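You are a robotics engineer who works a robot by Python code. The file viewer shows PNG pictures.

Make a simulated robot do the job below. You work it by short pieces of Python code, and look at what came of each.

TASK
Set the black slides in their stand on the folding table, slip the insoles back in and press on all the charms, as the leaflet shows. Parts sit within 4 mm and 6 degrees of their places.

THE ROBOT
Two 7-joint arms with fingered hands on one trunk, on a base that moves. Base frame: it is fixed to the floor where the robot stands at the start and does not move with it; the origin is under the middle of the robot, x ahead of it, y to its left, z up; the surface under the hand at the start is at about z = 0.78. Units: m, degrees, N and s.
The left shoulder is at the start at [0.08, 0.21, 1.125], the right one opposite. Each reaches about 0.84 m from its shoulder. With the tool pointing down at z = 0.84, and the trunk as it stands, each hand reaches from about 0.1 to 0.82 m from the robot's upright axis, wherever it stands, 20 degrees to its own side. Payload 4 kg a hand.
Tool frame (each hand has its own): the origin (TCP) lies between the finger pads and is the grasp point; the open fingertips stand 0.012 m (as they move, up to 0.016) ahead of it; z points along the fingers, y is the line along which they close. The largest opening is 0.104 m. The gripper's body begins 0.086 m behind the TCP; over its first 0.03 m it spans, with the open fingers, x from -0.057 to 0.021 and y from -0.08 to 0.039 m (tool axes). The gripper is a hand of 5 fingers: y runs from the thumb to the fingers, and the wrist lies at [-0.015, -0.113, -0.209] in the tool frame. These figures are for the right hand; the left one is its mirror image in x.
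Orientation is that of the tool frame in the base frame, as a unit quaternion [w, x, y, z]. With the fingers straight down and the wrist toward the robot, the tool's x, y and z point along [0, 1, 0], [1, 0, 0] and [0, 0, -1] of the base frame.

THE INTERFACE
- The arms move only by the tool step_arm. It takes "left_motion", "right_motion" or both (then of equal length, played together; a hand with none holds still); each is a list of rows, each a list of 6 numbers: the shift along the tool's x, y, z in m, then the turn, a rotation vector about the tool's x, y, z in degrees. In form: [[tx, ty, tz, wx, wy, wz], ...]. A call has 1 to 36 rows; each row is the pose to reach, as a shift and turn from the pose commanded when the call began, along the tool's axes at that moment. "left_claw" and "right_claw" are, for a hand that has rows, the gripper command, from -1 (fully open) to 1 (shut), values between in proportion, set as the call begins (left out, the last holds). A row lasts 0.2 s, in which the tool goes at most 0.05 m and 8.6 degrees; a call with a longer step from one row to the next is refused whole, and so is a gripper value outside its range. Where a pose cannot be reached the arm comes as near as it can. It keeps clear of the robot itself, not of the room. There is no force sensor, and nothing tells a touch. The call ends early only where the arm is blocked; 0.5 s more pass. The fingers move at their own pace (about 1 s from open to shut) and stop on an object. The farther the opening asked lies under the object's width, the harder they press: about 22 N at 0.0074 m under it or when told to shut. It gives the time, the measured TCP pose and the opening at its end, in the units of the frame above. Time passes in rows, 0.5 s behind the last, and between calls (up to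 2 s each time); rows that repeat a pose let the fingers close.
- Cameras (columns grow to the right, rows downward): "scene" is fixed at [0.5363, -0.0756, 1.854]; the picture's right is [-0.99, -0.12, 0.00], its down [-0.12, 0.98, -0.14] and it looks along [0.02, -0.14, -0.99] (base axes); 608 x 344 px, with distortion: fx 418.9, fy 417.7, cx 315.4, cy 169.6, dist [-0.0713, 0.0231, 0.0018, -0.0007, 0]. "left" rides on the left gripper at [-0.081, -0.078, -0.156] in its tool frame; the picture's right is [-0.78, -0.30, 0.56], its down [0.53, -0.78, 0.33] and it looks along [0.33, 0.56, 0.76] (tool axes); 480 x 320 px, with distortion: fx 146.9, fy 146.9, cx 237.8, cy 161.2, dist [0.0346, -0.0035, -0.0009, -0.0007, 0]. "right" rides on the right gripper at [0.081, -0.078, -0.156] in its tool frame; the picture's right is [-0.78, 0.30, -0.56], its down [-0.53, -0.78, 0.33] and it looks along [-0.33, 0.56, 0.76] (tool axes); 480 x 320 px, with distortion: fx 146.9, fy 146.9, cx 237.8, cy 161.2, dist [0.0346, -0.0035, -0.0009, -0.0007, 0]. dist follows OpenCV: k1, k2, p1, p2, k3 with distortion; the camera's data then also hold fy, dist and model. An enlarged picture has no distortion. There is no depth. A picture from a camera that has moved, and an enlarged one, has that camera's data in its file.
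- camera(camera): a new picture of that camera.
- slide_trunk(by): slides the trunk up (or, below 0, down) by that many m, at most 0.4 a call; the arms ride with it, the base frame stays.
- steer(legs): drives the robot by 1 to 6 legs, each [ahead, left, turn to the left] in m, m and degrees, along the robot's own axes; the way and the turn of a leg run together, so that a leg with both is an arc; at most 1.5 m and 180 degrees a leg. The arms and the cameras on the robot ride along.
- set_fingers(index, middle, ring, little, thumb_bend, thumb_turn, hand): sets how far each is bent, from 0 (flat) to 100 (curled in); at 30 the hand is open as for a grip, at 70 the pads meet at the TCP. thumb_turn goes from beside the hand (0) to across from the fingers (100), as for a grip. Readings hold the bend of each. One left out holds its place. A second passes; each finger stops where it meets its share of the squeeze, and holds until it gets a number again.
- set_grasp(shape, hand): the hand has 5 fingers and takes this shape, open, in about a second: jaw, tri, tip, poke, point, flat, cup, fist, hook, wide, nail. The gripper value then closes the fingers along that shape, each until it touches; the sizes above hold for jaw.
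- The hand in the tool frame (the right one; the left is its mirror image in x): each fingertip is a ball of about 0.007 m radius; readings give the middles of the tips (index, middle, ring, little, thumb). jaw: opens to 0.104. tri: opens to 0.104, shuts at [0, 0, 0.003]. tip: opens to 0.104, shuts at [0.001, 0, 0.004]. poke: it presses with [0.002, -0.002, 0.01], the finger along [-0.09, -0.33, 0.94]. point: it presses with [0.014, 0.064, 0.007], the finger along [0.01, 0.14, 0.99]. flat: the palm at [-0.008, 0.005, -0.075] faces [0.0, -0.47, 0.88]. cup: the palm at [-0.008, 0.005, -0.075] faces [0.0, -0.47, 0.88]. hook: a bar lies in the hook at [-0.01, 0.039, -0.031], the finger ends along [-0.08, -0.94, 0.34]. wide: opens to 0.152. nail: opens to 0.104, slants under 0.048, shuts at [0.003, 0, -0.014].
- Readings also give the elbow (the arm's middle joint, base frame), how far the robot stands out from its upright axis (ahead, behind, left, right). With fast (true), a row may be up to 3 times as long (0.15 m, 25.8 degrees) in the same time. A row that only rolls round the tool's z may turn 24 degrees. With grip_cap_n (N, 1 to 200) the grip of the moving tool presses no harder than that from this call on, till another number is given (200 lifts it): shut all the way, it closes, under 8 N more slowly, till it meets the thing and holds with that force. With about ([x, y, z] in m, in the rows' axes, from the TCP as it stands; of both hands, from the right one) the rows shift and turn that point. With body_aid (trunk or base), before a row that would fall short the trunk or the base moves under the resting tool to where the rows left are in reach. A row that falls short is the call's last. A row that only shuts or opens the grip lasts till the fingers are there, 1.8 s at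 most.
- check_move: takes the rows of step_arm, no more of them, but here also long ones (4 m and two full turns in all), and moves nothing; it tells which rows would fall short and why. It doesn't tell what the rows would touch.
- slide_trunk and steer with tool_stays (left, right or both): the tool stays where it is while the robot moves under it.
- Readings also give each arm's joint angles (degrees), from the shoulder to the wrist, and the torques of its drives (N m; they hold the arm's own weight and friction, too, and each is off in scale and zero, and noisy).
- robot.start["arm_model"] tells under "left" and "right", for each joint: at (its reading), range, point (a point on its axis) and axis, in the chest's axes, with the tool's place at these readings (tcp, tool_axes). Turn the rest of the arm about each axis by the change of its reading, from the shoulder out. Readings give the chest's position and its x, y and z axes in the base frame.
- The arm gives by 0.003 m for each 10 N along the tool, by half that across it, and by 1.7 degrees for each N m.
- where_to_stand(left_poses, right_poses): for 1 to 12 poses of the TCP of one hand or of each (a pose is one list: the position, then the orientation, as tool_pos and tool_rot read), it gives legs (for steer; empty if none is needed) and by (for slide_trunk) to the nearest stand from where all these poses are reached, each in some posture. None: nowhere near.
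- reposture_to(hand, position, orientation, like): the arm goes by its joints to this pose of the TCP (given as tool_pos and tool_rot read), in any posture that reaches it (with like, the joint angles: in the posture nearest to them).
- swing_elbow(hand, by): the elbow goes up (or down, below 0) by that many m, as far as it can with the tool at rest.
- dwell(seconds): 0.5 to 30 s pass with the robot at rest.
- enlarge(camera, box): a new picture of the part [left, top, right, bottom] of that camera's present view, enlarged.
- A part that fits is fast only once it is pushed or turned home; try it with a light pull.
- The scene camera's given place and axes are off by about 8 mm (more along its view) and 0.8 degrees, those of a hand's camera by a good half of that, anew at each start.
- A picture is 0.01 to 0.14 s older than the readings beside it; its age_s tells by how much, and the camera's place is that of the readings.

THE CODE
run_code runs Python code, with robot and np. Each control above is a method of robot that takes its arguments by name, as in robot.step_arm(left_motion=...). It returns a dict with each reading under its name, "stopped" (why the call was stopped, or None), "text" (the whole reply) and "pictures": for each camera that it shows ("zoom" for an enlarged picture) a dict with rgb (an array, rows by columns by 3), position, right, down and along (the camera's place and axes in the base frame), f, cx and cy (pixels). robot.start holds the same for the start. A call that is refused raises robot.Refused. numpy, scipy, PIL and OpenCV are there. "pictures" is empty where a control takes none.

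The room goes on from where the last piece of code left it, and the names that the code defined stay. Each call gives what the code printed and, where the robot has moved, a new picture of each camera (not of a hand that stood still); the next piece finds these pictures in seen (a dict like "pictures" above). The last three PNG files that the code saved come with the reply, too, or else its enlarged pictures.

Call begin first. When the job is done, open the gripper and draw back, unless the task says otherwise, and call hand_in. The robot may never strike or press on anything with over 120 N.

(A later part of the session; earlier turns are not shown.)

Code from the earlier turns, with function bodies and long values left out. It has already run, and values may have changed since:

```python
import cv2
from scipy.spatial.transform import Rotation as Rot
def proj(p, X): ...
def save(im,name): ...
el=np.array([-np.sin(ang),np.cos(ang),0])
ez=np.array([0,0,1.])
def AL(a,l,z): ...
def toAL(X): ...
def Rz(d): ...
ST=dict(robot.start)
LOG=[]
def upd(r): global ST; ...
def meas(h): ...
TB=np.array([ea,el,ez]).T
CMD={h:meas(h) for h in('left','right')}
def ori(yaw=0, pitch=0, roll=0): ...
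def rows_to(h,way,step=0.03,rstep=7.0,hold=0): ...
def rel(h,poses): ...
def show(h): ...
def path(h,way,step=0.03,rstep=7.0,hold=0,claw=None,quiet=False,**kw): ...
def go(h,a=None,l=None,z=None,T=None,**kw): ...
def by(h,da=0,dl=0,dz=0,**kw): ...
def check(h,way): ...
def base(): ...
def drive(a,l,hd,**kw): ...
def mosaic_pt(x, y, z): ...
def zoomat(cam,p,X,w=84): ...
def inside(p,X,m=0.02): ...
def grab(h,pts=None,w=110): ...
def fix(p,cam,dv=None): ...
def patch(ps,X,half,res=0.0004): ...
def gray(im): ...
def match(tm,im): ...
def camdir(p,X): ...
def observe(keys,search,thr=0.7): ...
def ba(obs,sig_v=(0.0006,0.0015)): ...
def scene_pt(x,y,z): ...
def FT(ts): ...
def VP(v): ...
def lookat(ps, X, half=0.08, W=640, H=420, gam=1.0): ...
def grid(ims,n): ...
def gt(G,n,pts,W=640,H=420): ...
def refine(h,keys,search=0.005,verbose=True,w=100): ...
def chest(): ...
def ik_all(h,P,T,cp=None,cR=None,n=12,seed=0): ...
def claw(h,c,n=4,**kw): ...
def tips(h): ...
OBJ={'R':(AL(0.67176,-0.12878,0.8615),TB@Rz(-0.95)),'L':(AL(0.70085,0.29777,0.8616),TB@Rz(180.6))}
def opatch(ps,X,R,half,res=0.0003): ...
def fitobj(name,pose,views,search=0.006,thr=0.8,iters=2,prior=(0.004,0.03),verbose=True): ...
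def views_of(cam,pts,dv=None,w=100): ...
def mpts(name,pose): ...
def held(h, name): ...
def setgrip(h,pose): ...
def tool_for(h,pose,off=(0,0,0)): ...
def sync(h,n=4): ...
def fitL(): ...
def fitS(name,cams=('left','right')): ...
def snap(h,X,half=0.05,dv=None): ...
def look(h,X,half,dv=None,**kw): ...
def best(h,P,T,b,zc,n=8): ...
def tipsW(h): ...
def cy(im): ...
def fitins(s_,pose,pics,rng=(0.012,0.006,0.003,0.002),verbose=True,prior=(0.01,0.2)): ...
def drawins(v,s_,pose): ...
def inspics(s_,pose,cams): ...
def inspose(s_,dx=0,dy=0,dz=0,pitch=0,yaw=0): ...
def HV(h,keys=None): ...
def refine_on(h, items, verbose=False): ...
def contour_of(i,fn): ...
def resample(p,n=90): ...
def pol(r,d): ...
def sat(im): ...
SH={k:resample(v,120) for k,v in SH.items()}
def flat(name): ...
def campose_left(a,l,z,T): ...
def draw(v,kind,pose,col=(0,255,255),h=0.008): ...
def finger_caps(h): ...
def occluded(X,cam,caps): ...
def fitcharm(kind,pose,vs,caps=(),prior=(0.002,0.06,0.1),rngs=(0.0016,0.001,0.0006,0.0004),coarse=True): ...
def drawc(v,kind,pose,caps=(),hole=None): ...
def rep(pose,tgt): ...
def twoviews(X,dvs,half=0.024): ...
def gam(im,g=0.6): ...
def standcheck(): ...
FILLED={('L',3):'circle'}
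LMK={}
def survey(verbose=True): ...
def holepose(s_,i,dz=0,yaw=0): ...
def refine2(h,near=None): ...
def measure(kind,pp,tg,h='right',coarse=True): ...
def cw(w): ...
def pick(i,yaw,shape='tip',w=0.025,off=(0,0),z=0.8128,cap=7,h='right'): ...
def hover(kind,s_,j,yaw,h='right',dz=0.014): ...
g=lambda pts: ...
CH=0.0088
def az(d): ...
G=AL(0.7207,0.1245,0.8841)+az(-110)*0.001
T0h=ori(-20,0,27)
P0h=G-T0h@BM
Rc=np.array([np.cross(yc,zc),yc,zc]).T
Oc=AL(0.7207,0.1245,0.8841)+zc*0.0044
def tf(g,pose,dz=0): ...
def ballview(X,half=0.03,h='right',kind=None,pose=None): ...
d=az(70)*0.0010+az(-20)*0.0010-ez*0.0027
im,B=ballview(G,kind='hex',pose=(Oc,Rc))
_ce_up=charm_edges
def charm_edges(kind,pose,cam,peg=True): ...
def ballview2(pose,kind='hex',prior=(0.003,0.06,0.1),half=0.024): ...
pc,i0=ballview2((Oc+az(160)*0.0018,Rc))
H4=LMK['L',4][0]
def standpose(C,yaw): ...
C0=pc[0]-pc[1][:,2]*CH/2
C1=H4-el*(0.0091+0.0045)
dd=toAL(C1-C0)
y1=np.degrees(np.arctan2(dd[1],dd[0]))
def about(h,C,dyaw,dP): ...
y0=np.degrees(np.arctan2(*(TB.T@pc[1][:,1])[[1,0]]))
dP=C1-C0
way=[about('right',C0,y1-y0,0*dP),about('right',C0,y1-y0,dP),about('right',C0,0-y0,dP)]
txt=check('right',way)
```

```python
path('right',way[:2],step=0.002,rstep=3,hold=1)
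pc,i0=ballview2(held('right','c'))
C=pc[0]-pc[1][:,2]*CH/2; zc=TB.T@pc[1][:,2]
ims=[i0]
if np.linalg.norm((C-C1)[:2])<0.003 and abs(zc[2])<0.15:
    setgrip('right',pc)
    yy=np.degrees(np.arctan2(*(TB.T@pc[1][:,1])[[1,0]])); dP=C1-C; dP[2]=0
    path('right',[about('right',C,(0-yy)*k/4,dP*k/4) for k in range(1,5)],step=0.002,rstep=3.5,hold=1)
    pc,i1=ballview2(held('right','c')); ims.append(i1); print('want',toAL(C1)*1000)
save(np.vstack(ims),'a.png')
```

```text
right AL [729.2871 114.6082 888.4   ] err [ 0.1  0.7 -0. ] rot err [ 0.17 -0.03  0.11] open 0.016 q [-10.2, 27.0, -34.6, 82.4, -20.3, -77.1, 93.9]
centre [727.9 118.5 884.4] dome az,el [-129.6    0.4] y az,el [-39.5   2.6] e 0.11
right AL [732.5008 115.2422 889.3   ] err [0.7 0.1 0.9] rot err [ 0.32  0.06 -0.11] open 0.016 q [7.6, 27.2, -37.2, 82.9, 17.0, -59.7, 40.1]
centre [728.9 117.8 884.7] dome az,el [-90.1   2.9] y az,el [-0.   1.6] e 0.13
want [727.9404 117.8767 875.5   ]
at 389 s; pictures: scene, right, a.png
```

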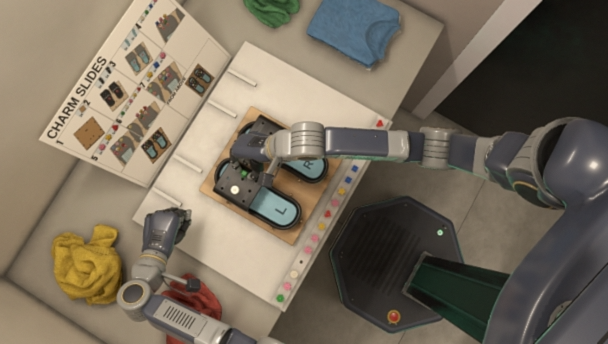

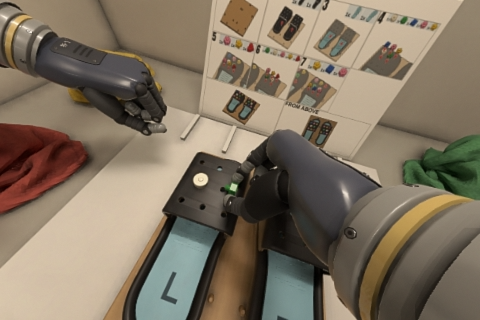

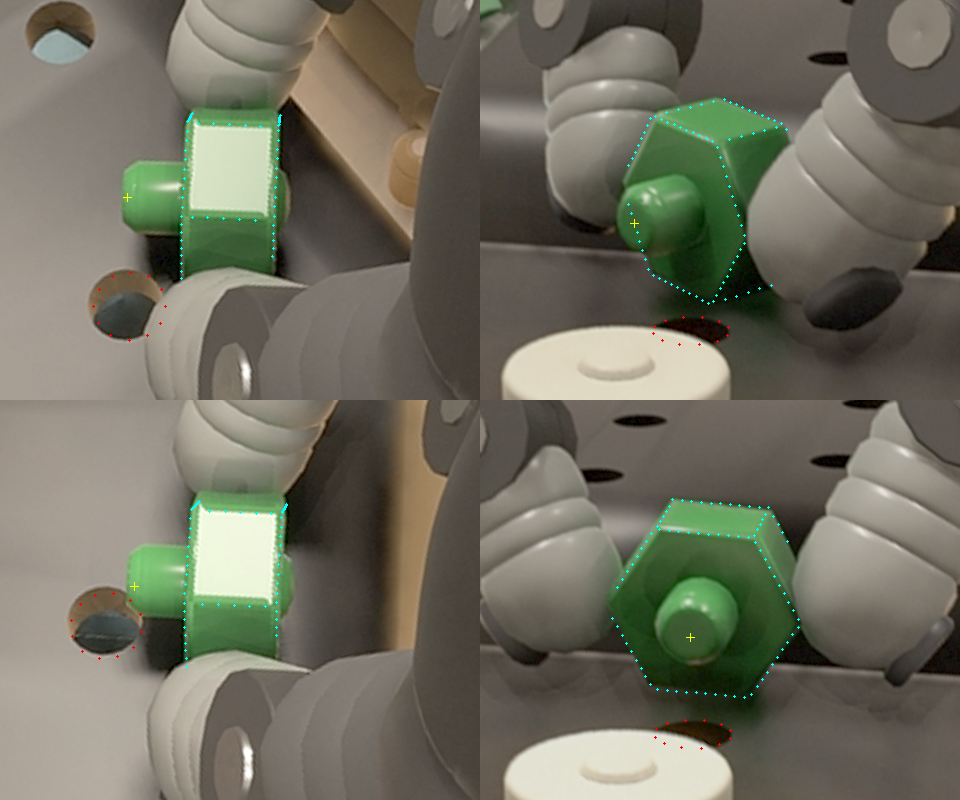

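```python
setgrip('right',pc)
tg=holepose('L',4,0,60-90)
P,T=CMD['right']; C=pc[0]-pc[1][:,2]*CH/2; cb=T.T@(C-P)
Pe,Te=tool_for('right',tg,(0,0,0.0125)); Ce=Pe+Te@cb
way=[(P+ez*0.009,T)]; n=16
corr=Rot.from_matrix(Te@ori(60,0,-63).T).as_rotvec(); c0=Rot.from_matrix(T@ori(0,0,27).T).as_rotvec(); print(np.degrees(corr),np.degrees(c0))
for k in range(1,n+1):
    s=k/n; Tk=Rot.from_rotvec(corr*s+c0*(1-s)).as_matrix()@ori(60*s,0,27-90*s); Ck=(C+ez*0.009)*(1-s)+Ce*s; way.append((Ck-Tk@cb,Tk))
txt=check('right',way); print(txt[:100])
if txt.startswith('every'):
    path('right',way[:1],step=0.003,quiet=True)
    path('right',way[1:],step=0.01,rstep=7.5,hold=1); print(ST['right_opening'],toAL(ST['right_elbow']))
    pc,im=measure('hex',held('right','c'),tg); save(im,'a.png')
```

```text
[ 2.1454  1.9365 -1.6105] [-0.      0.      0.1919]
every row is in reach
right fingertips at the last pose, as now bent (base frame): [[0.732, -0.16, 0
right AL [725.2554 137.172  895.6   ] err [-1.2  1.3  0.7] rot err [ 0.18  0.29 -0.34] open 0.0154 q [6.4, 38.0, -81.7, 80.6, -27.1, -63.8, 9.5]
0.0154 [ 0.4308 -0.1578  1.0128]
Traceback (most recent call last):
  File "code78", line 14, in <module>
    pc,im=measure('hex',held('right','c'),tg); save(im,'a.png')
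          ~~~~~~~^^^^^^^^^^^^^^^^^^^^^^^^^^^^
  File "code70", line 43, in measure
    pc,e=fitcharm(kind,pp,vs,caps,coarse=coarse)
         ~~~~~~~~^^^^^^^^^^^^^^^^^^^^^^^^^^^^^^^
  File "code62", line 56, in fitcharm
    r=resp(g,q,n2); k=np.argmax(r*(1-0.4*ts**2),1); i=np.arange(len(x)); ok=(k>0)&(k<40)&(r[i,k]>0.006)
  File "code62", line 34, in resp
    qq=q.astype(np.float32); gx=cv2.remap(g[0],qq[...,0],qq[...,1],cv2.INTER_LINEAR); gy=cv2.remap(g[1],qq[...,0],qq[...,1],cv2.INTER_LINEAR)
                                ~~~~~~~~~^^^^^^^^^^^^^^^^^^^^^^^^^^^^^^^^^^^^^^^^^^^
cv2.error: OpenCV(4.12.0) /io/opencv/modules/imgproc/src/imgwarp.cpp:1703: error: (-215:Assertion failed) !_map1.empty() in function 'remap'
at 394 s; pictures: scene, right, 1395_zoom.png, 1397_zoom.png, 1399_zoom.png
```

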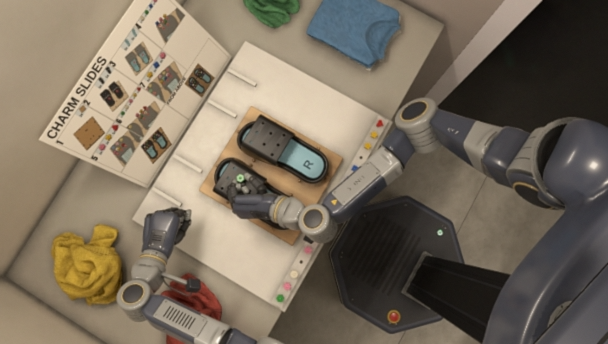

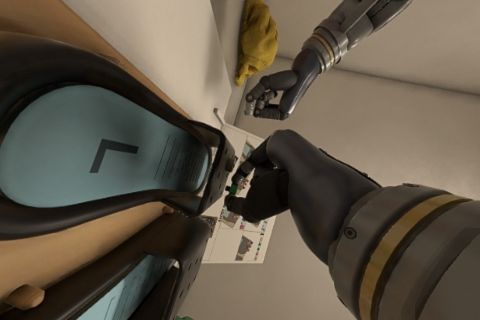

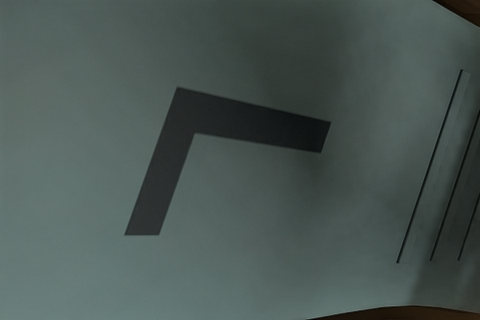

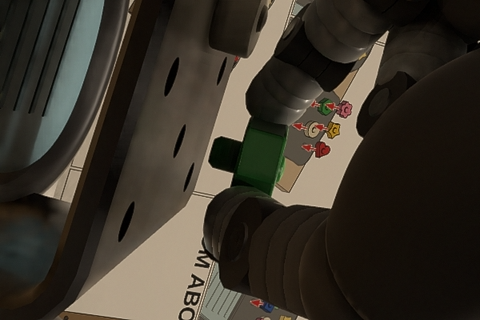

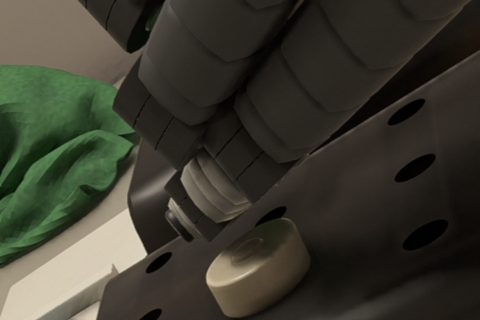

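```python
def measure_sr(kind,pp,tg):
    dv,n=refine2('right',tg[0]); caps=finger_caps('right')
    vs=[look('right',pp[0]-ez*0.008,0.026,dv,W=520,H=420),look('scene',pp[0],0.026,W=520,H=420)]
    pc,e=fitcharm(kind,pp,vs,caps,prior=(0.003,0.08,0.1)); print('[lm',n,'e %.2f]'%e,end=' '); rep(pc,tg)
    return pc,np.hstack([gam(drawc(v,kind,pc,caps,tg[0]-ez*0.0085),g) for v,g in zip(vs,(0.45,0.8))])
pc,im=measure_sr('hex',held('right','c'),tg); save(im,'a.png')
```

```text
[lm 10 e 0.13] top off [ 1.27  1.09 13.46] peg off [-0.18  0.94] yaw,pitch,roll [11.5  6.3 -2.9]
at 394 s; pictures: a.png
```

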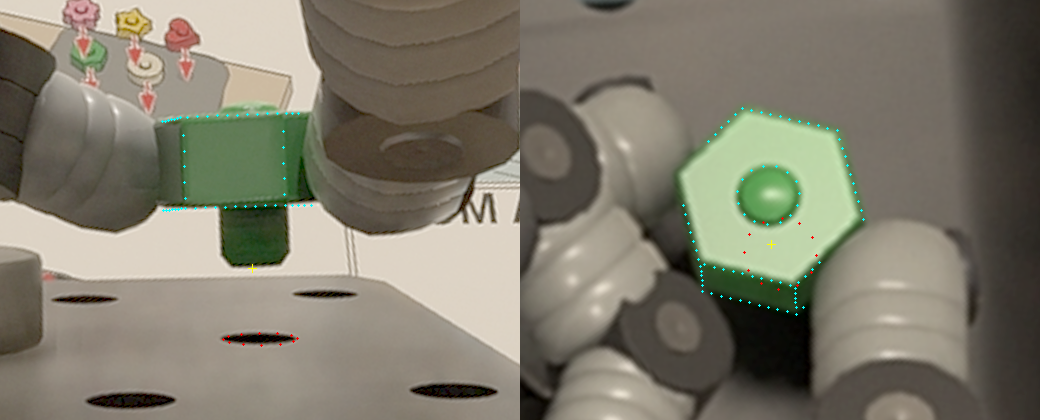

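```python
setgrip('right',pc)
claw('right',1,n=10,grip_cap_n=2.5)
pp=held('right','c'); pc,im=measure_sr('hex',(pp[0],pp[1]@Rz(8)),tg); print(ST['right_opening'])
C=pc[0]-pc[1][:,2]*CH/2
way=[about('right',C,d_,ez*0.008) for d_ in (0,15,30,45,60,75,90)]+[about('right',C,90,-ez*0.01)]
print(check('right',way)[:330])
v=look('right',C+el*0.015,0.06,gam=0.45,W=1040,H=420)
save(np.vstack([im,v['rgb']]),'a.png')
```

```text
[lm 10 e 0.12] top off [ 1.59  1.07 12.91] peg off [0.17 1.52] yaw,pitch,roll [12.4  7.1 -0. ]
0.0141
every row is in reach
right fingertips at the last pose, as now bent (base frame): [[0.713, -0.157, 0.883], [0.685, -0.195, 0.919], [0.688, -0.197, 0.937], [0.689, -0.199, 0.949], [0.729, -0.182, 0.884]]
at 396 s; pictures: scene, a.png
```

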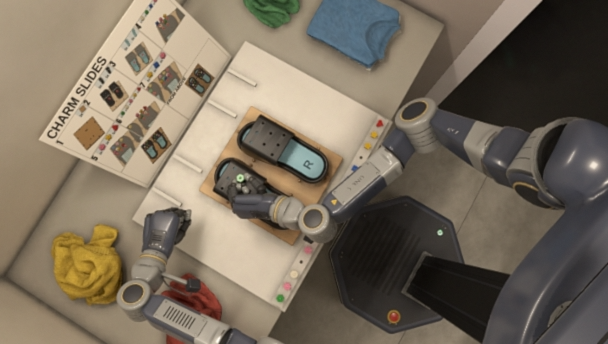

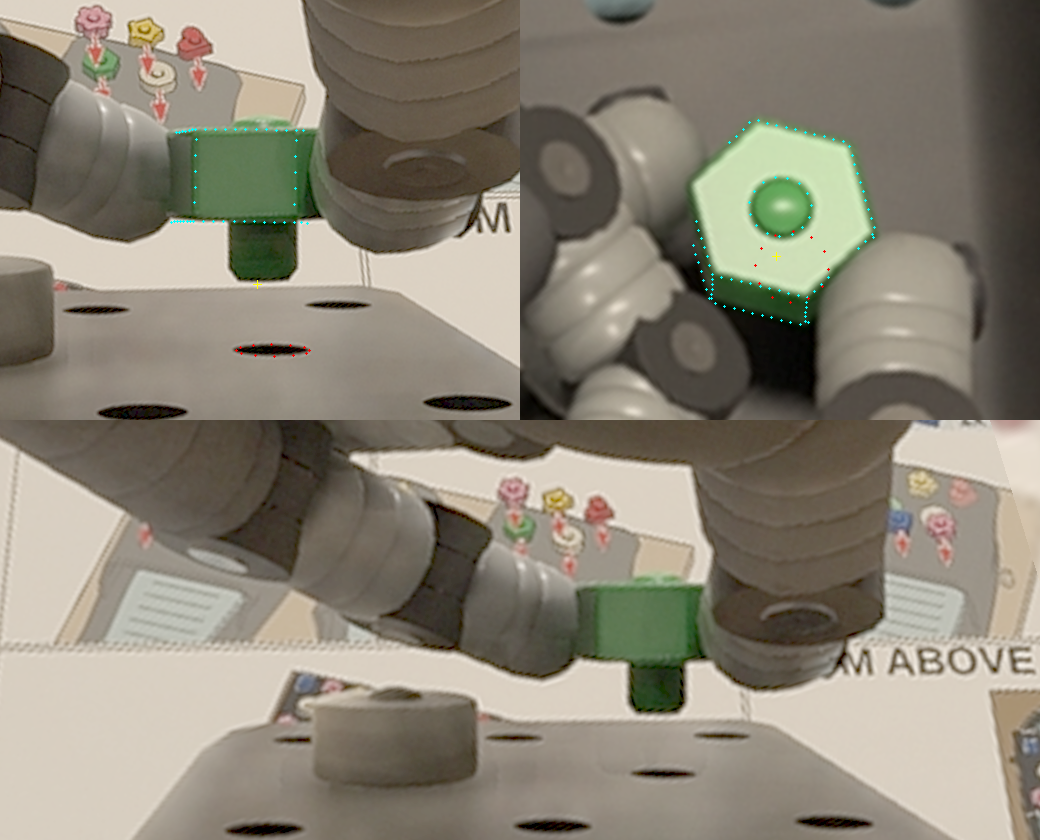

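```python
setgrip('right',pc)
for yw in (30,90):
    tg2=holepose('L',4,0,yw); Pe,Te=tool_for('right',tg2)
    ws=[tool_for('right',holepose('L',4,0,y_),(0,0,0.022)) for y_ in np.arange(-15,yw+1,15)]+[(Pe,Te)]
    print(yw,check('right',ws)[:420])
    print('cam',toAL(Pe+Te@[0.081,-0.078,-0.156]),'wrist',toAL(Pe+Te@[-0.015,-0.113,-0.209]),np.round(TB.T@Te,2).tolist())
```

```text
30 every row is in reach
right fingertips at the last pose, as now bent (base frame): [[0.721, -0.155, 0.881], [0.671, -0.166, 0.91], [0.67, -0.169, 0.928], [0.668, -0.171, 0.94], [0.716, -0.185, 0.88]]
cam [0.5768 0.0084 0.8658] wrist [ 0.5763 -0.031   0.974 ] [[-0.38, -0.28, 0.88], [-0.09, 0.96, 0.26], [-0.92, 0.02, -0.39]]
90 right hand would fall short: row 9 (row 9: joint 4 at its end (1 is at the shoulder); short by 0.011 m and 0.0 degrees; the last pose is in reach with the trunk moved by -0.15 m; with body_aid the robot looks for a place from which the rows are in reach)
right fingertips at the last pose, as now bent (base frame): [[0.708, -0.161, 0.881], [0.692, -0.209, 0.91], [0.694, -0.213, 0.928], [0.695, -0.215, 0.94], [0.731, -
cam [ 0.759  -0.061   0.8658] wrist [ 0.7928 -0.0811  0.974 ] [[-0.12, -0.97, 0.21], [-0.37, 0.24, 0.9], [-0.92, 0.02, -0.39]]
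at 396 s; pictures: scene
```

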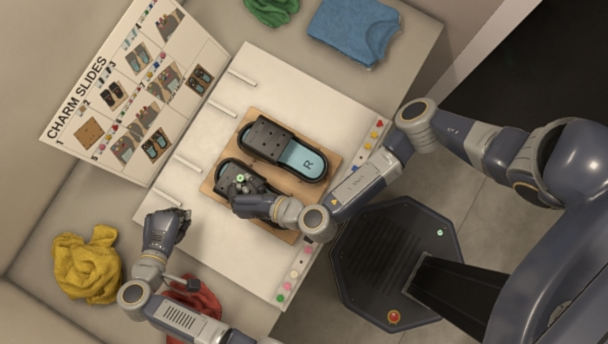

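```python
tg=holepose('L',4,0,30)
C=pc[0]-pc[1][:,2]*CH/2
way=[about('right',C,d_,ez*0.003) for d_ in np.linspace(0,48.5,9)]
path('right',way,step=0.003,rstep=6.5,hold=1); P,T=meas('right'); print('cam',toAL(P+T@[0.081,-0.078,-0.156]),toAL(ST['right_elbow']))
pc,im=measure_sr('hex',held('right','c'),tg); print(ST['right_opening'])
v=look('left',pc[0]-ez*0.008,0.04,gam=0.6,W=1040,H=420)
save(np.vstack([im,v['rgb']]),'a.png')
```

```text
right AL [724.9724 133.5595 899.    ] err [0.1 0.7 1.1] rot err [ 0.32 -0.16  0.33] open 0.014 q [33.7, 63.0, -111.5, 84.3, 1.0, -3.2, -7.8]
cam [0.5803 0.007  0.9058] [ 0.4676 -0.2831  1.1199]
[lm 11 e 0.09] top off [ 2.45  1.83 16.37] peg off [0.97 1.18] yaw,pitch,roll [-2.2  7.7  0.5]
0.014
at 398 s; pictures: scene, right, a.png
```

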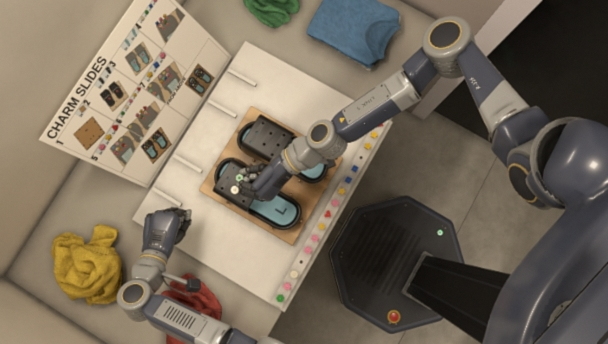

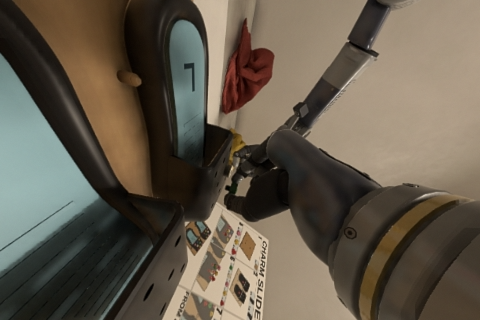

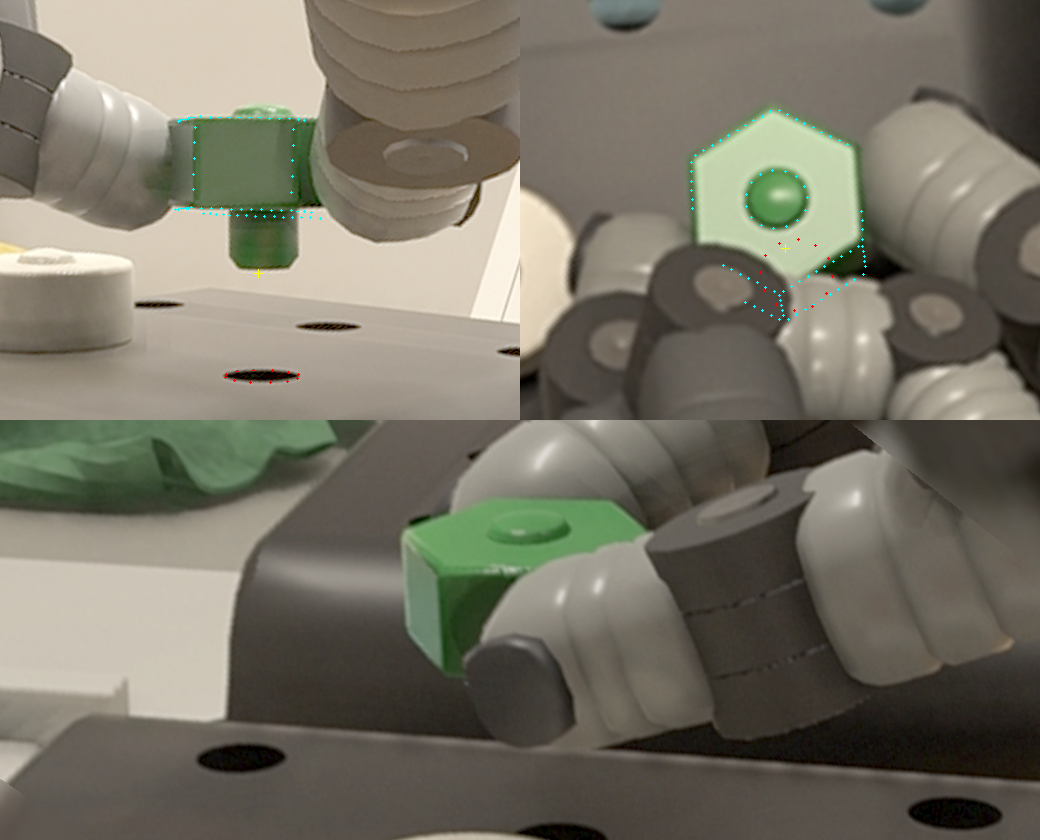

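```python
def measure3(kind,pp,tg):
    rr={c:refine2(c,tg[0]) for c in('left','right')}; caps=finger_caps('right')
    P,T=meas('right'); tp=tips('right'); caps=caps+[(P+T@(tp[0]+[0,0.009,-0.02]),P+T@(tp[0]+[0,0.018,-0.045]),0.011),(P+T@np.array([-0.01,-0.003,-0.04]),P+T@np.array([-0.01,0.015,-0.03]),0.012)]
    vs=[look('right',pp[0]-ez*0.008,0.024,rr['right'][0],W=480,H=400),look('scene',pp[0],0.024,W=480,H=400),look('left',pp[0]-ez*0.008,0.024,rr['left'][0],W=480,H=400)]
    pc,e=fitcharm(kind,pp,vs,caps,prior=(0.003,0.08,0.1)); print('[lm',rr['left'][1],rr['right'][1],'e %.2f]'%e,end=' '); rep(pc,tg)
    return pc,np.hstack([gam(drawc(v,kind,pc,caps,tg[0]-ez*0.0085),g) for v,g in zip(vs,(0.5,0.8,0.6))])
pc,i0=measure3('hex',pc,tg); setgrip('right',pc)
tilt=Rot.from_matrix(pc[1]@tg[1].T).as_rotvec(); tilt[2]=0
Rt=Rot.from_rotvec(tilt*0.4).as_matrix()@tg[1]
def pegpose(tg,Rt,dz): return tg[0]+ez*(dz-0.013)+Rt[:,2]*0.013,Rt
path('right',[tool_for('right',pegpose(tg,Rt,0.014)),tool_for('right',pegpose(tg,Rt,0.008))],step=0.002,rstep=2,hold=1)
pc,i1=measure3('hex',held('right','c'),tg)
save(np.vstack([i0,i1]),'a.png')
```

```text
[lm 8 11 e 0.11] top off [ 2.33  1.76 16.74] peg off [1.44 1.08] yaw,pitch,roll [-2.5  5.3 -0.9]
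right AL [723.3816 131.4502 888.6   ] err [ 0.3  0.1 -0.3] rot err [0.14 0.39 0.08] open 0.014 q [36.1, 58.4, -110.4, 81.6, -2.6, 2.5, -11.3]
[lm 9 7 e 0.11] top off [0.26 0.57 6.72] peg off [0.19 0.4 ] yaw,pitch,roll [ 0.6  0.7 -0.5]
at 400 s; pictures: scene, right, a.png
```

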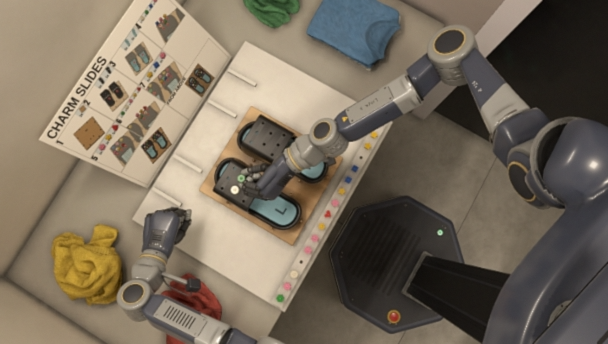

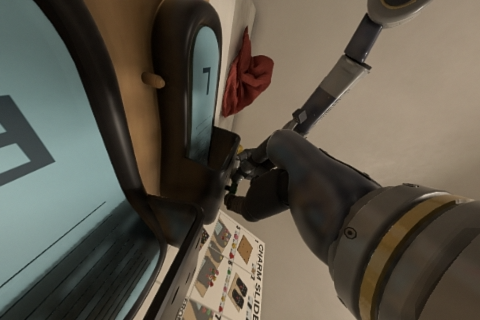

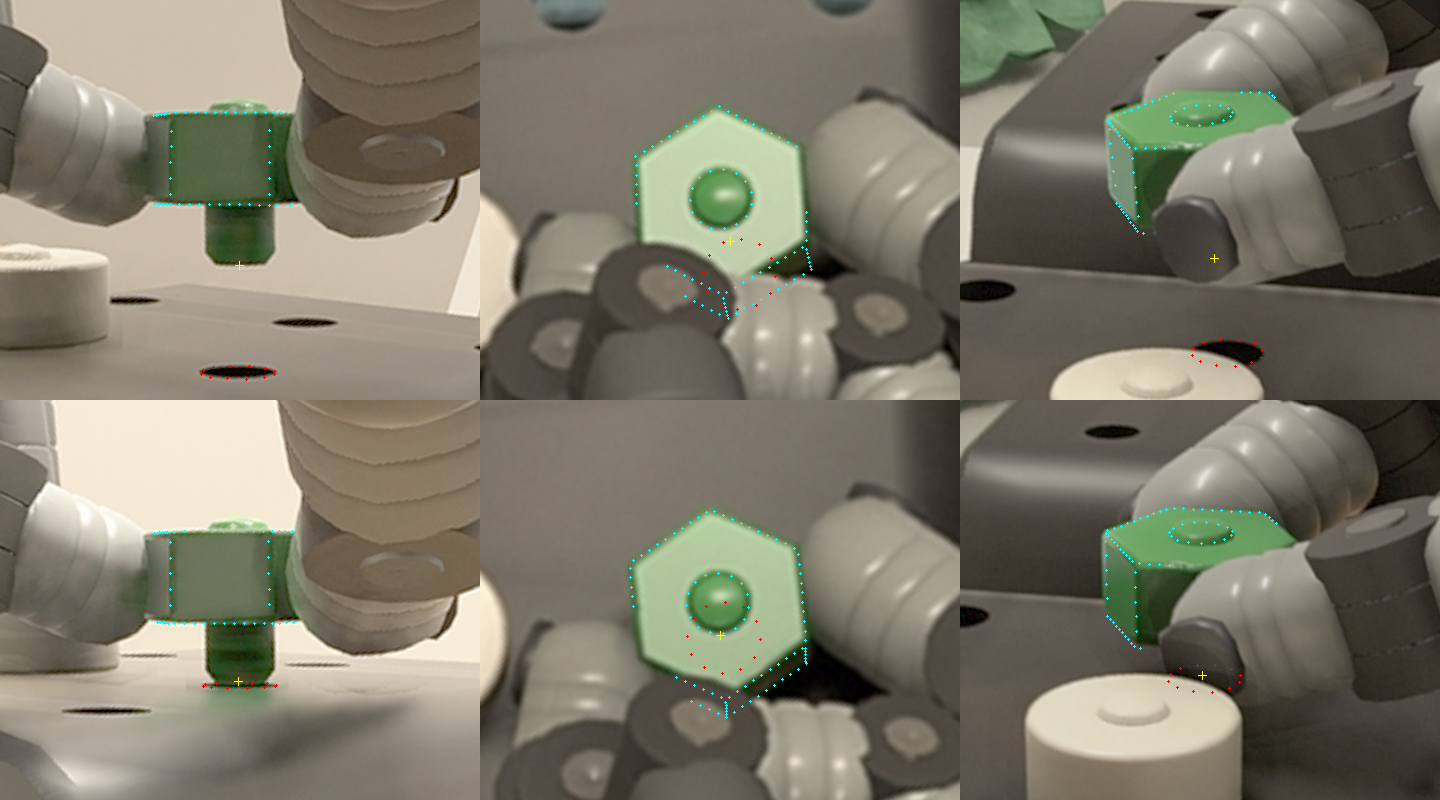

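```python
setgrip('right',pc)
by('right',da=-0.0001,dl=-0.0003,dz=-0.0032,step=0.001,hold=1)
pc,i0=measure3('hex',held('right','c'),tg); print(ST['right_bend'])
ims=[i0]
if (pc[0]-tg[0])[2]<0.005:
    upd(robot.set_fingers(thumb_bend=ST['right_bend'][4]-5,hand='right')); print(ST['right_bend'],tips('right')[[0,4]])
    pc,i1=measure3('hex',(tg[0]+ez*0.001,tg[1]),tg); ims.append(i1)
save(np.vstack(ims),'a.png')
```

```text
right AL [722.4645 131.0514 885.2   ] err [-0.5  0.  -0.5] rot err [0.14 0.39 0.08] open 0.014 q [36.0, 57.9, -110.4, 81.2, -2.9, 2.7, -11.5]
[lm 8 6 e 0.11] top off [0.39 0.55 3.69] peg off [0.21 0.27] yaw,pitch,roll [ 0.4  1.4 -0.7]
[65.0, 96.0, 98.0, 99.0, 63.0, 100.0]
[64.0, 96.0, 98.0, 99.0, 58.0, 100.0] [[-0.0001  0.0131  0.0041]
 [-0.0012 -0.025   0.0025]]
[lm 8 5 e 0.10] top off [ 0.88 -0.37  3.78] peg off [ 0.31 -0.17] yaw,pitch,roll [1.2 1.8 2.3]
at 403 s; pictures: scene, right, a.png
```

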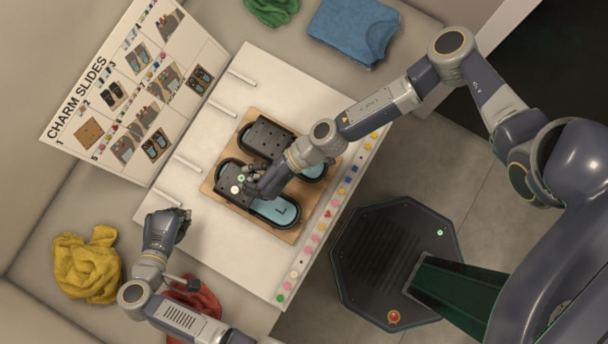

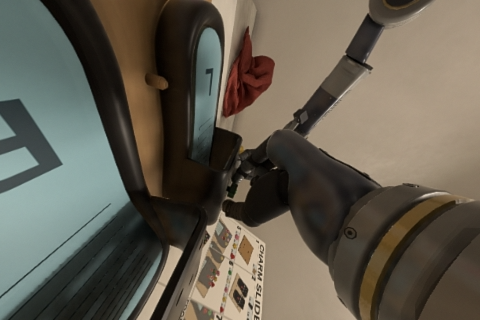

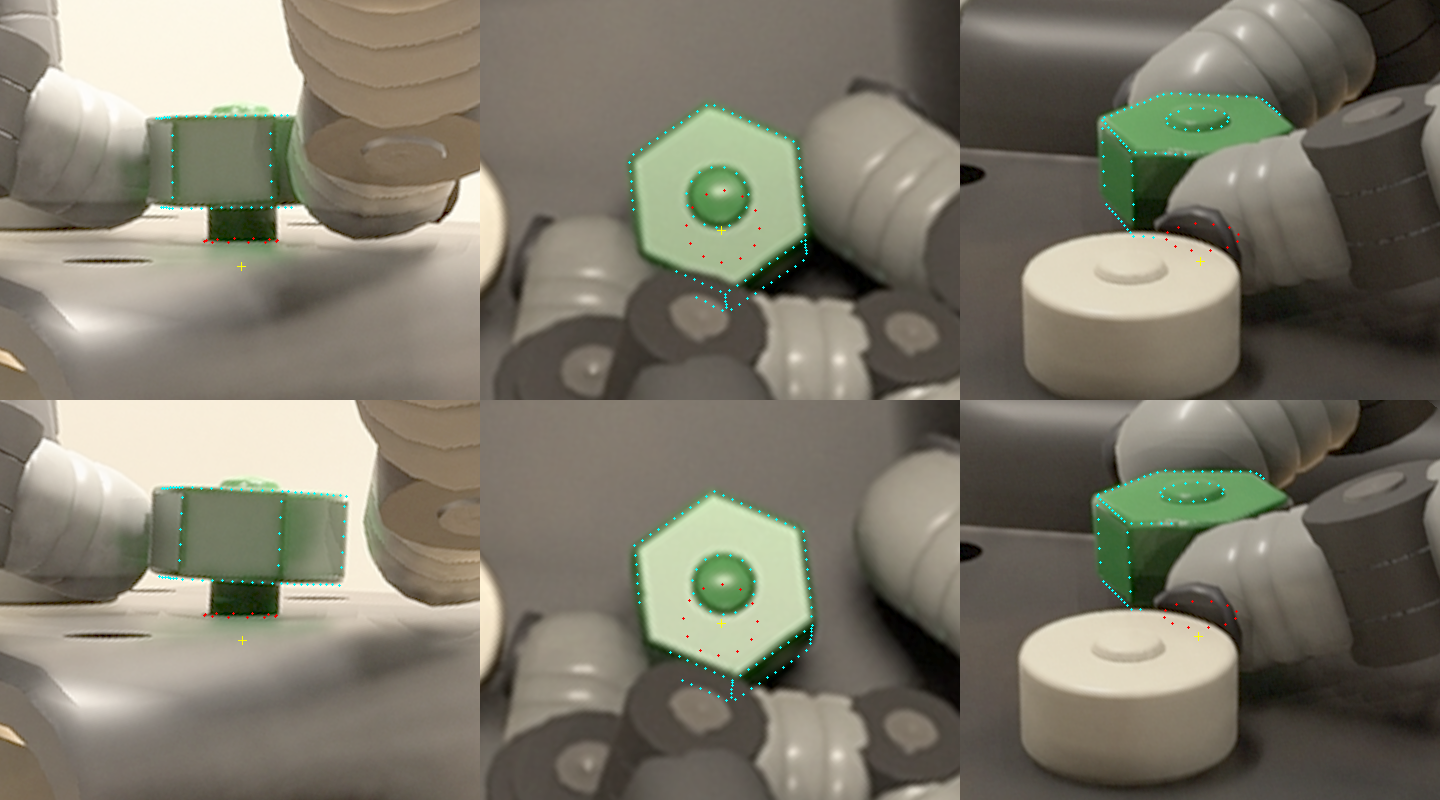

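```python
P,T=CMD['right']
path('right',[(P+az(115)*0.0015+ez*0.0002,T)],step=0.0007,hold=1)
pc,i0=measure3('hex',(tg[0]+ez*0.001,tg[1]),tg)
ims=[i0]
if (pc[0]-tg[0])[2]<0.0015:
    path('right',[(P+az(115)*0.0015+az(190)*0.012+ez*0.002,T),(P+az(190)*0.025+ez*0.02,T)],step=0.003,hold=1)
    pc,i1=measure3('hex',tg,tg); ims.append(i1)
save(np.vstack(ims),'a.png')
```

```text
right AL [720.6862 132.132  886.8   ] err [-1.7 -0.2  0.9] rot err [0.14 0.39 0.08] open 0.0228 q [36.0, 57.9, -110.3, 81.3, -2.8, 2.6, -11.5]
[lm 8 1 e 0.13] top off [ 0.49 -0.13  0.07] peg off [ 0.52 -0.2 ] yaw,pitch,roll [ 2.7  0.1 -0.4]
right AL [698.4055 126.6968 906.1   ] err [0.  0.  0.4] rot err [0.14 0.39 0.08] open 0.0228 q [40.2, 59.9, -112.8, 89.6, -2.6, -1.7, -11.2]
[lm 11 9 e 0.12] top off [ 0.45 -0.04  0.29] peg off [ 0.29 -0.24] yaw,pitch,roll [ 4.2  1.2 -0.4]
at 407 s; pictures: scene, right, a.png
```

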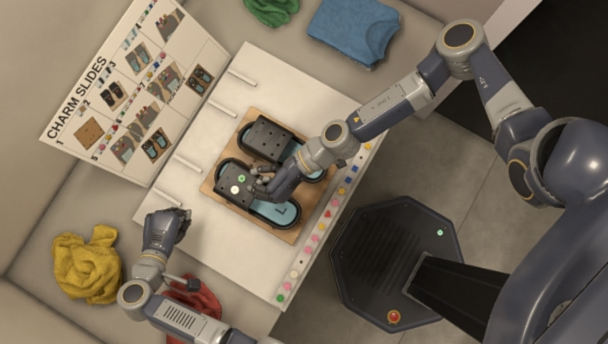

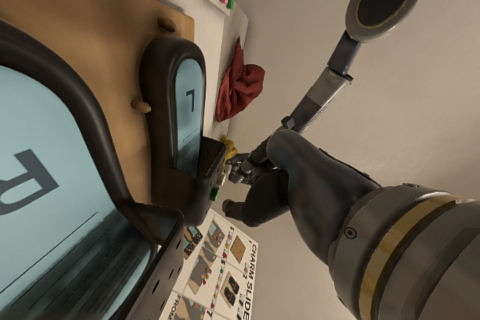

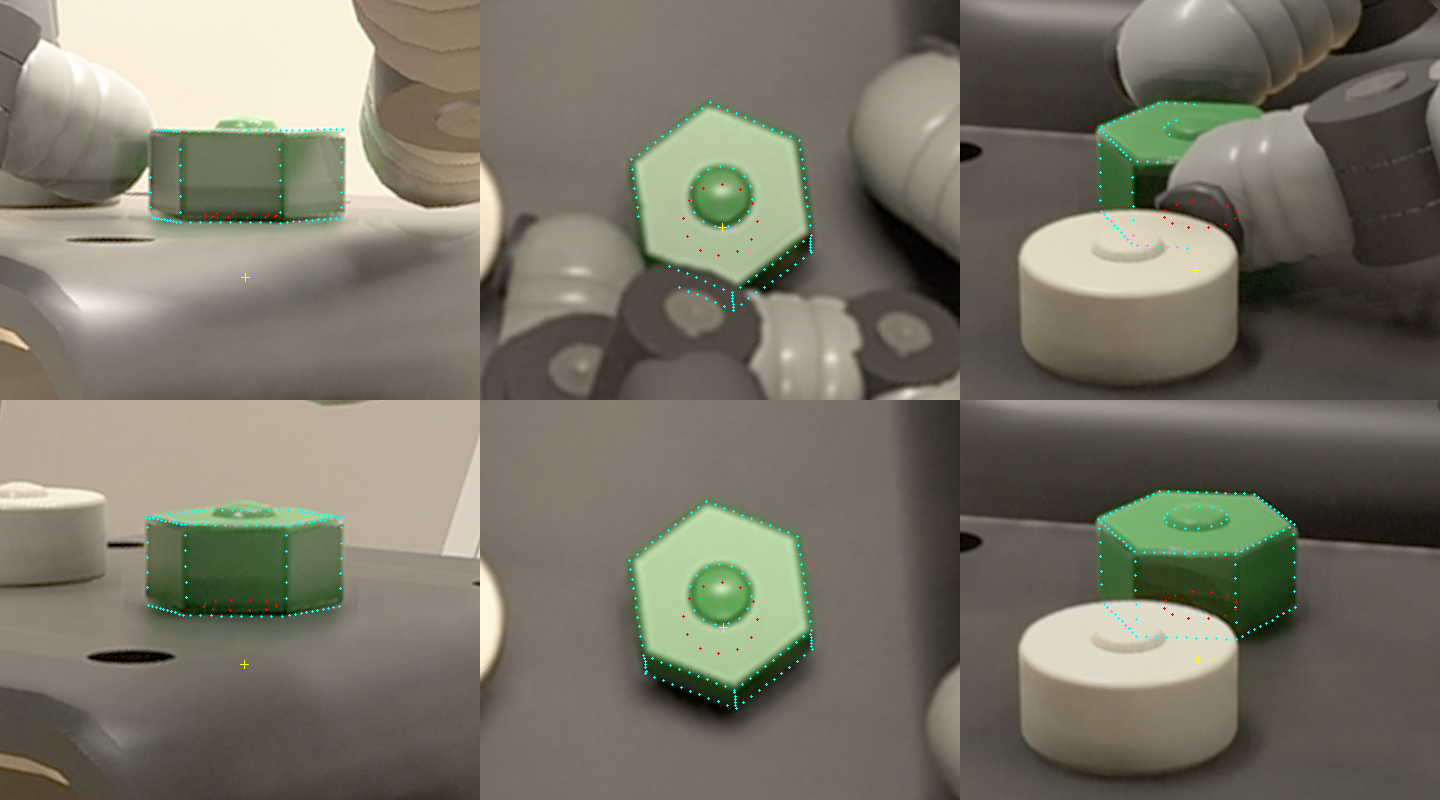

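```python
P,T=CMD['right']
way=[(AL(0.69,0.125,0.95),T),(AL(0.69,0.125,0.95),ori(70,0,-40)),(AL(0.70,0.125,0.94),ori(34,0,0))]
txt=check('right',way); print(txt[:200])
if txt.startswith('every'):
    path('right',way); print(toAL(ST['right_elbow']))
    go('right',0.62,0.05,0.93,ori(34))
FILLED['L',4]='hex'; survey()
def scenefit(kind,tg,rng=True):
    v=look('scene',tg[0],0.02,W=400,H=400)
    pc,e=fitcharm(kind,tg,[v],(),prior=(0.002,0.001,0.2)); o=v['position']; X=o+(pc[0]-o)*(tg[0][2]-o[2])/(pc[0][2]-o[2])
    yaw=Rot.from_matrix(tg[1].T@pc[1]).as_euler('ZYX',degrees=True)[0]
    print('scene:',kind,'off',np.round(toAL(X-tg[0])*1000,2)[:2],'yaw',round(yaw,1),'e',round(e,2))
    return X,yaw,gam(drawc(v,kind,pc),0.8)
tg=holepose('L',4,0,30); X,yaw,im=scenefit('hex',tg); save(im,'a.png')
```

```text
every row is in reach
right fingertips at the last pose, as now bent (base frame): [[0.704, -0.162, 0.936], [0.69, -0.174, 0.992], [0.69, -0.19, 1.0], [0.69, -0.202, 1.006], [0.667, -0.17, 0.937]]
right AL [698.6926 124.5317 941.3   ] err [-1.3 -0.5  1.3] rot err [0.39 0.12 0.05] open 0.0229 q [19.0, 58.0, -76.0, 87.4, 39.5, -67.2, 29.3]
[ 0.4866 -0.2171  1.086 ]
right AL [620.0617  50.3228 930.7   ] err [0.1 0.3 0.7] rot err [ 0.33 -0.1   0.21] open 0.0229 q [42.8, 48.7, -87.2, 109.9, 34.5, -71.4, 27.1]
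survey L [698.  146.9] -0.03 seen 5 miss [('L', 1), ('L', 2)] shift [ 0.06 -0.07]
survey R [698.2  16.7] 0.36 seen 5 miss [('R', 0), ('R', 1), ('R', 2), 'iR'] shift [ 0.01 -0.02]
scene: hex off [ 0.31 -0.02] yaw 4.0 e 0.09
at 412 s; pictures: scene, right, a.png
```

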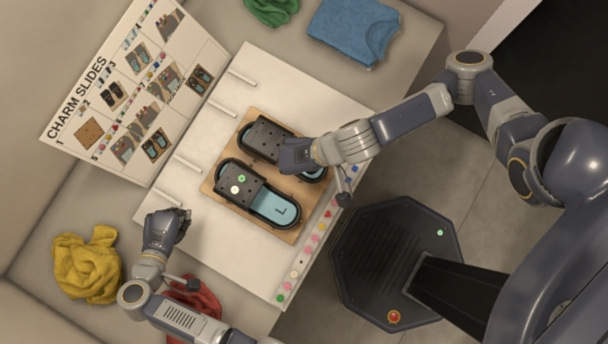

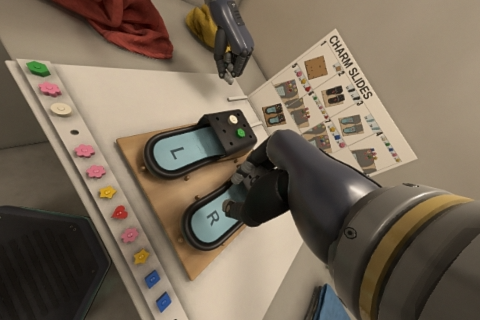

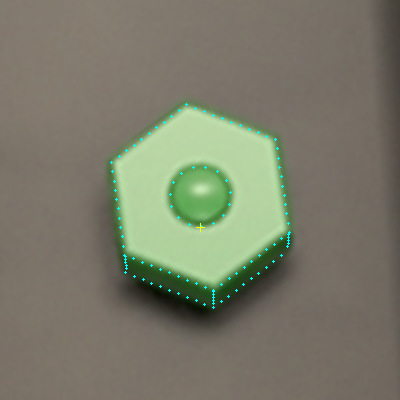

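```python
def twist(kind,tg,yaw_now,handyaw,w,shape='tip',h='right',off=(0,0),zz=0.0042):
    T=OBJ['L'][1]@TB.T@ori(handyaw+yaw_now,-2); X=tg[0]+T@np.array([off[0],off[1],0])
    LOG.clear()
    upd(robot.set_grasp(shape=shape,hand=h))
    path(h,[(X+ez*0.045,T)],claw=cw(w),quiet=True); path(h,[(X+ez*0.03,T)],quiet=True); path(h,[(X+ez*0.02,T)],step=0.005,quiet=True); sync(h,3)
    path(h,[(X+ez*zz,T)],step=0.003,hold=1)
    claw(h,1,n=7,grip_cap_n=3)
    pc,i0=measure(kind,(tg[0],tg[1]@Rz(yaw_now)),tg,h)
    y=Rot.from_matrix(tg[1].T@pc[1]).as_euler('ZYX',degrees=True)[0]
    path(h,[about(h,tg[0],-y,0*ez)],rstep=1.5,hold=2,quiet=True)
    pc,i1=measure(kind,tg,tg,h)
    return pc,np.vstack([i0,i1])
pc,im=twist('hex',tg,4.0,30,0.0235); save(im,'a.png')
```

```text
sync right [-0.2944  0.0309  0.1333] [ 0.2333 -0.1215  0.084 ]
right AL [729.0315 130.7446 889.9   ] err [ 1.  -0.7  1.7] rot err [ 0.18 -0.03  0.08] open 0.0235 q [16.8, 53.6, -76.8, 77.5, 35.6, -56.5, 25.9]
[lm 10 7 e 0.09] top off [-0.18  0.27  0.2 ] peg off [ 0.09 -0.02] yaw,pitch,roll [ 5.7 -0.2 -1.9]
[lm 10 7 e 0.10] top off [-0.09  0.24  0.16] peg off [ 0.19 -0.11] yaw,pitch,roll [ 0.3 -0.3 -2.1]
at 420 s; pictures: scene, right, a.png
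```

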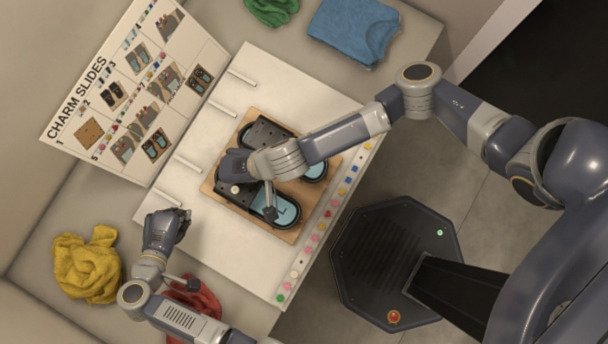

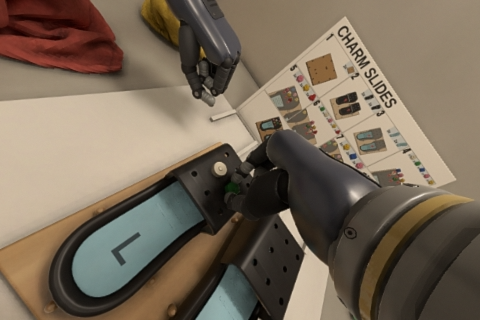

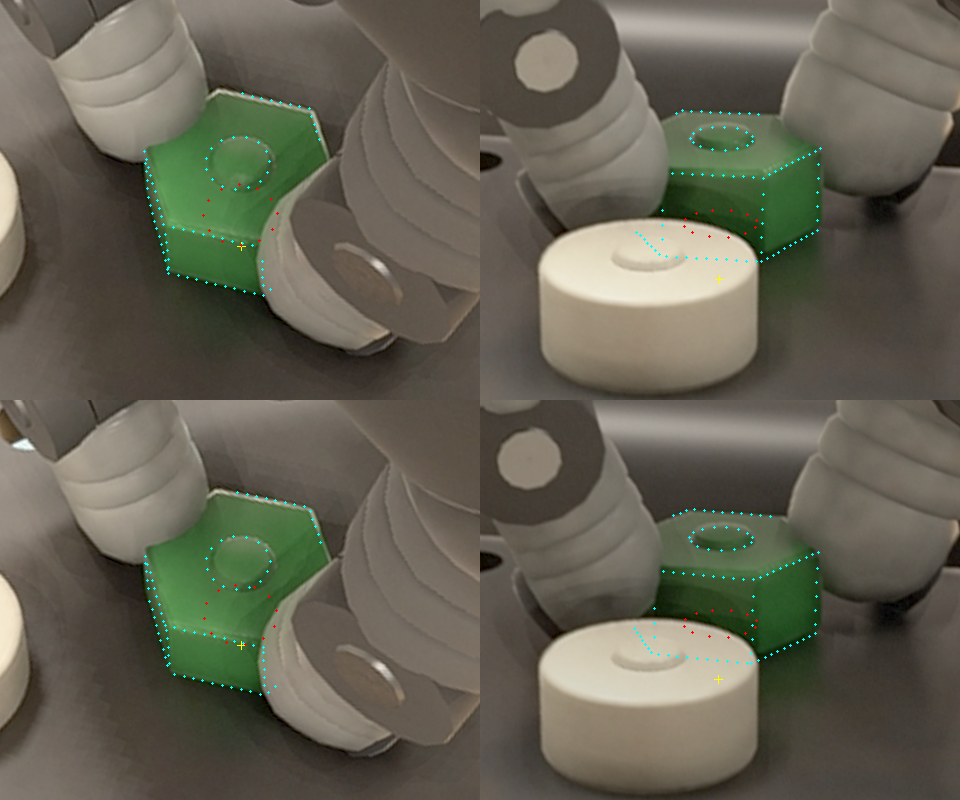

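```python
def release(w,h='right'):
    claw(h,cw(w),n=3); by(h,dz=0.012,step=0.003,quiet=True); by(h,dz=0.02,step=0.01,quiet=True)
def aside(h='right'):
    go(h,0.60,0.08,0.925,ori(10),quiet=True)
def press(tg,depth=0.008,h='right',yaw=10):
    LOG.clear()
    upd(robot.set_grasp(shape='poke',hand=h))
    T=ori(yaw,-10); P=tg[0]-T@np.array([0.0025,-0.002,0.0105])
    path(h,[(P+ez*0.035,T)],quiet=True); path(h,[(P+ez*0.015,T)],quiet=True); path(h,[(P+ez*0.007,T)],step=0.004,hold=1,quiet=True); sync(h,3)
    path(h,[(P+ez*0.003,T)],step=0.002,quiet=True)
    path(h,[(P-ez*depth,T)],step=0.0015,hold=3)
    v=look('left',tg[0],0.02,W=400,H=400,gam=0.6)
    path(h,[(P+ez*0.004,T)],step=0.003,quiet=True); path(h,[(P+ez*0.035,T)],step=0.015,quiet=True)
    return v['rgb']
release(0.0235); aside()
X,yaw,i0=scenefit('hex',tg)
if abs(yaw)<2.5:
    i1=press(tg); aside(); survey(); tg=holepose('L',4,0,30); X,yaw,i2=scenefit('hex',tg); save(np.hstack([i0,i1,i2]),'a.png')
else: save(i0,'a.png')
```

```text
scene: hex off [-0.17  0.07] yaw 1.1 e 0.09
sync right [0.3396 0.0141 0.8789] [ 0.2085  0.2584 -0.0117]
right AL [729.199  128.8546 893.7   ] err [ 0.6 -0.1  7. ] rot err [ 0.26 -0.99 -0.04] open 0.0 q [13.2, 48.0, -78.5, 82.8, 5.9, -66.6, 61.5]
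survey L [697.1 147.1] -0.02 seen 5 miss [('L', 1), ('L', 2)] shift [-0.91  0.21]
survey R [698.   16.8] 0.38 seen 5 miss [('R', 0), ('R', 1), ('R', 2), 'iR'] shift [-0.23  0.07]
scene: hex off [0.12 0.19] yaw 0.9 e 0.08
at 437 s; pictures: scene, right, a.png
```

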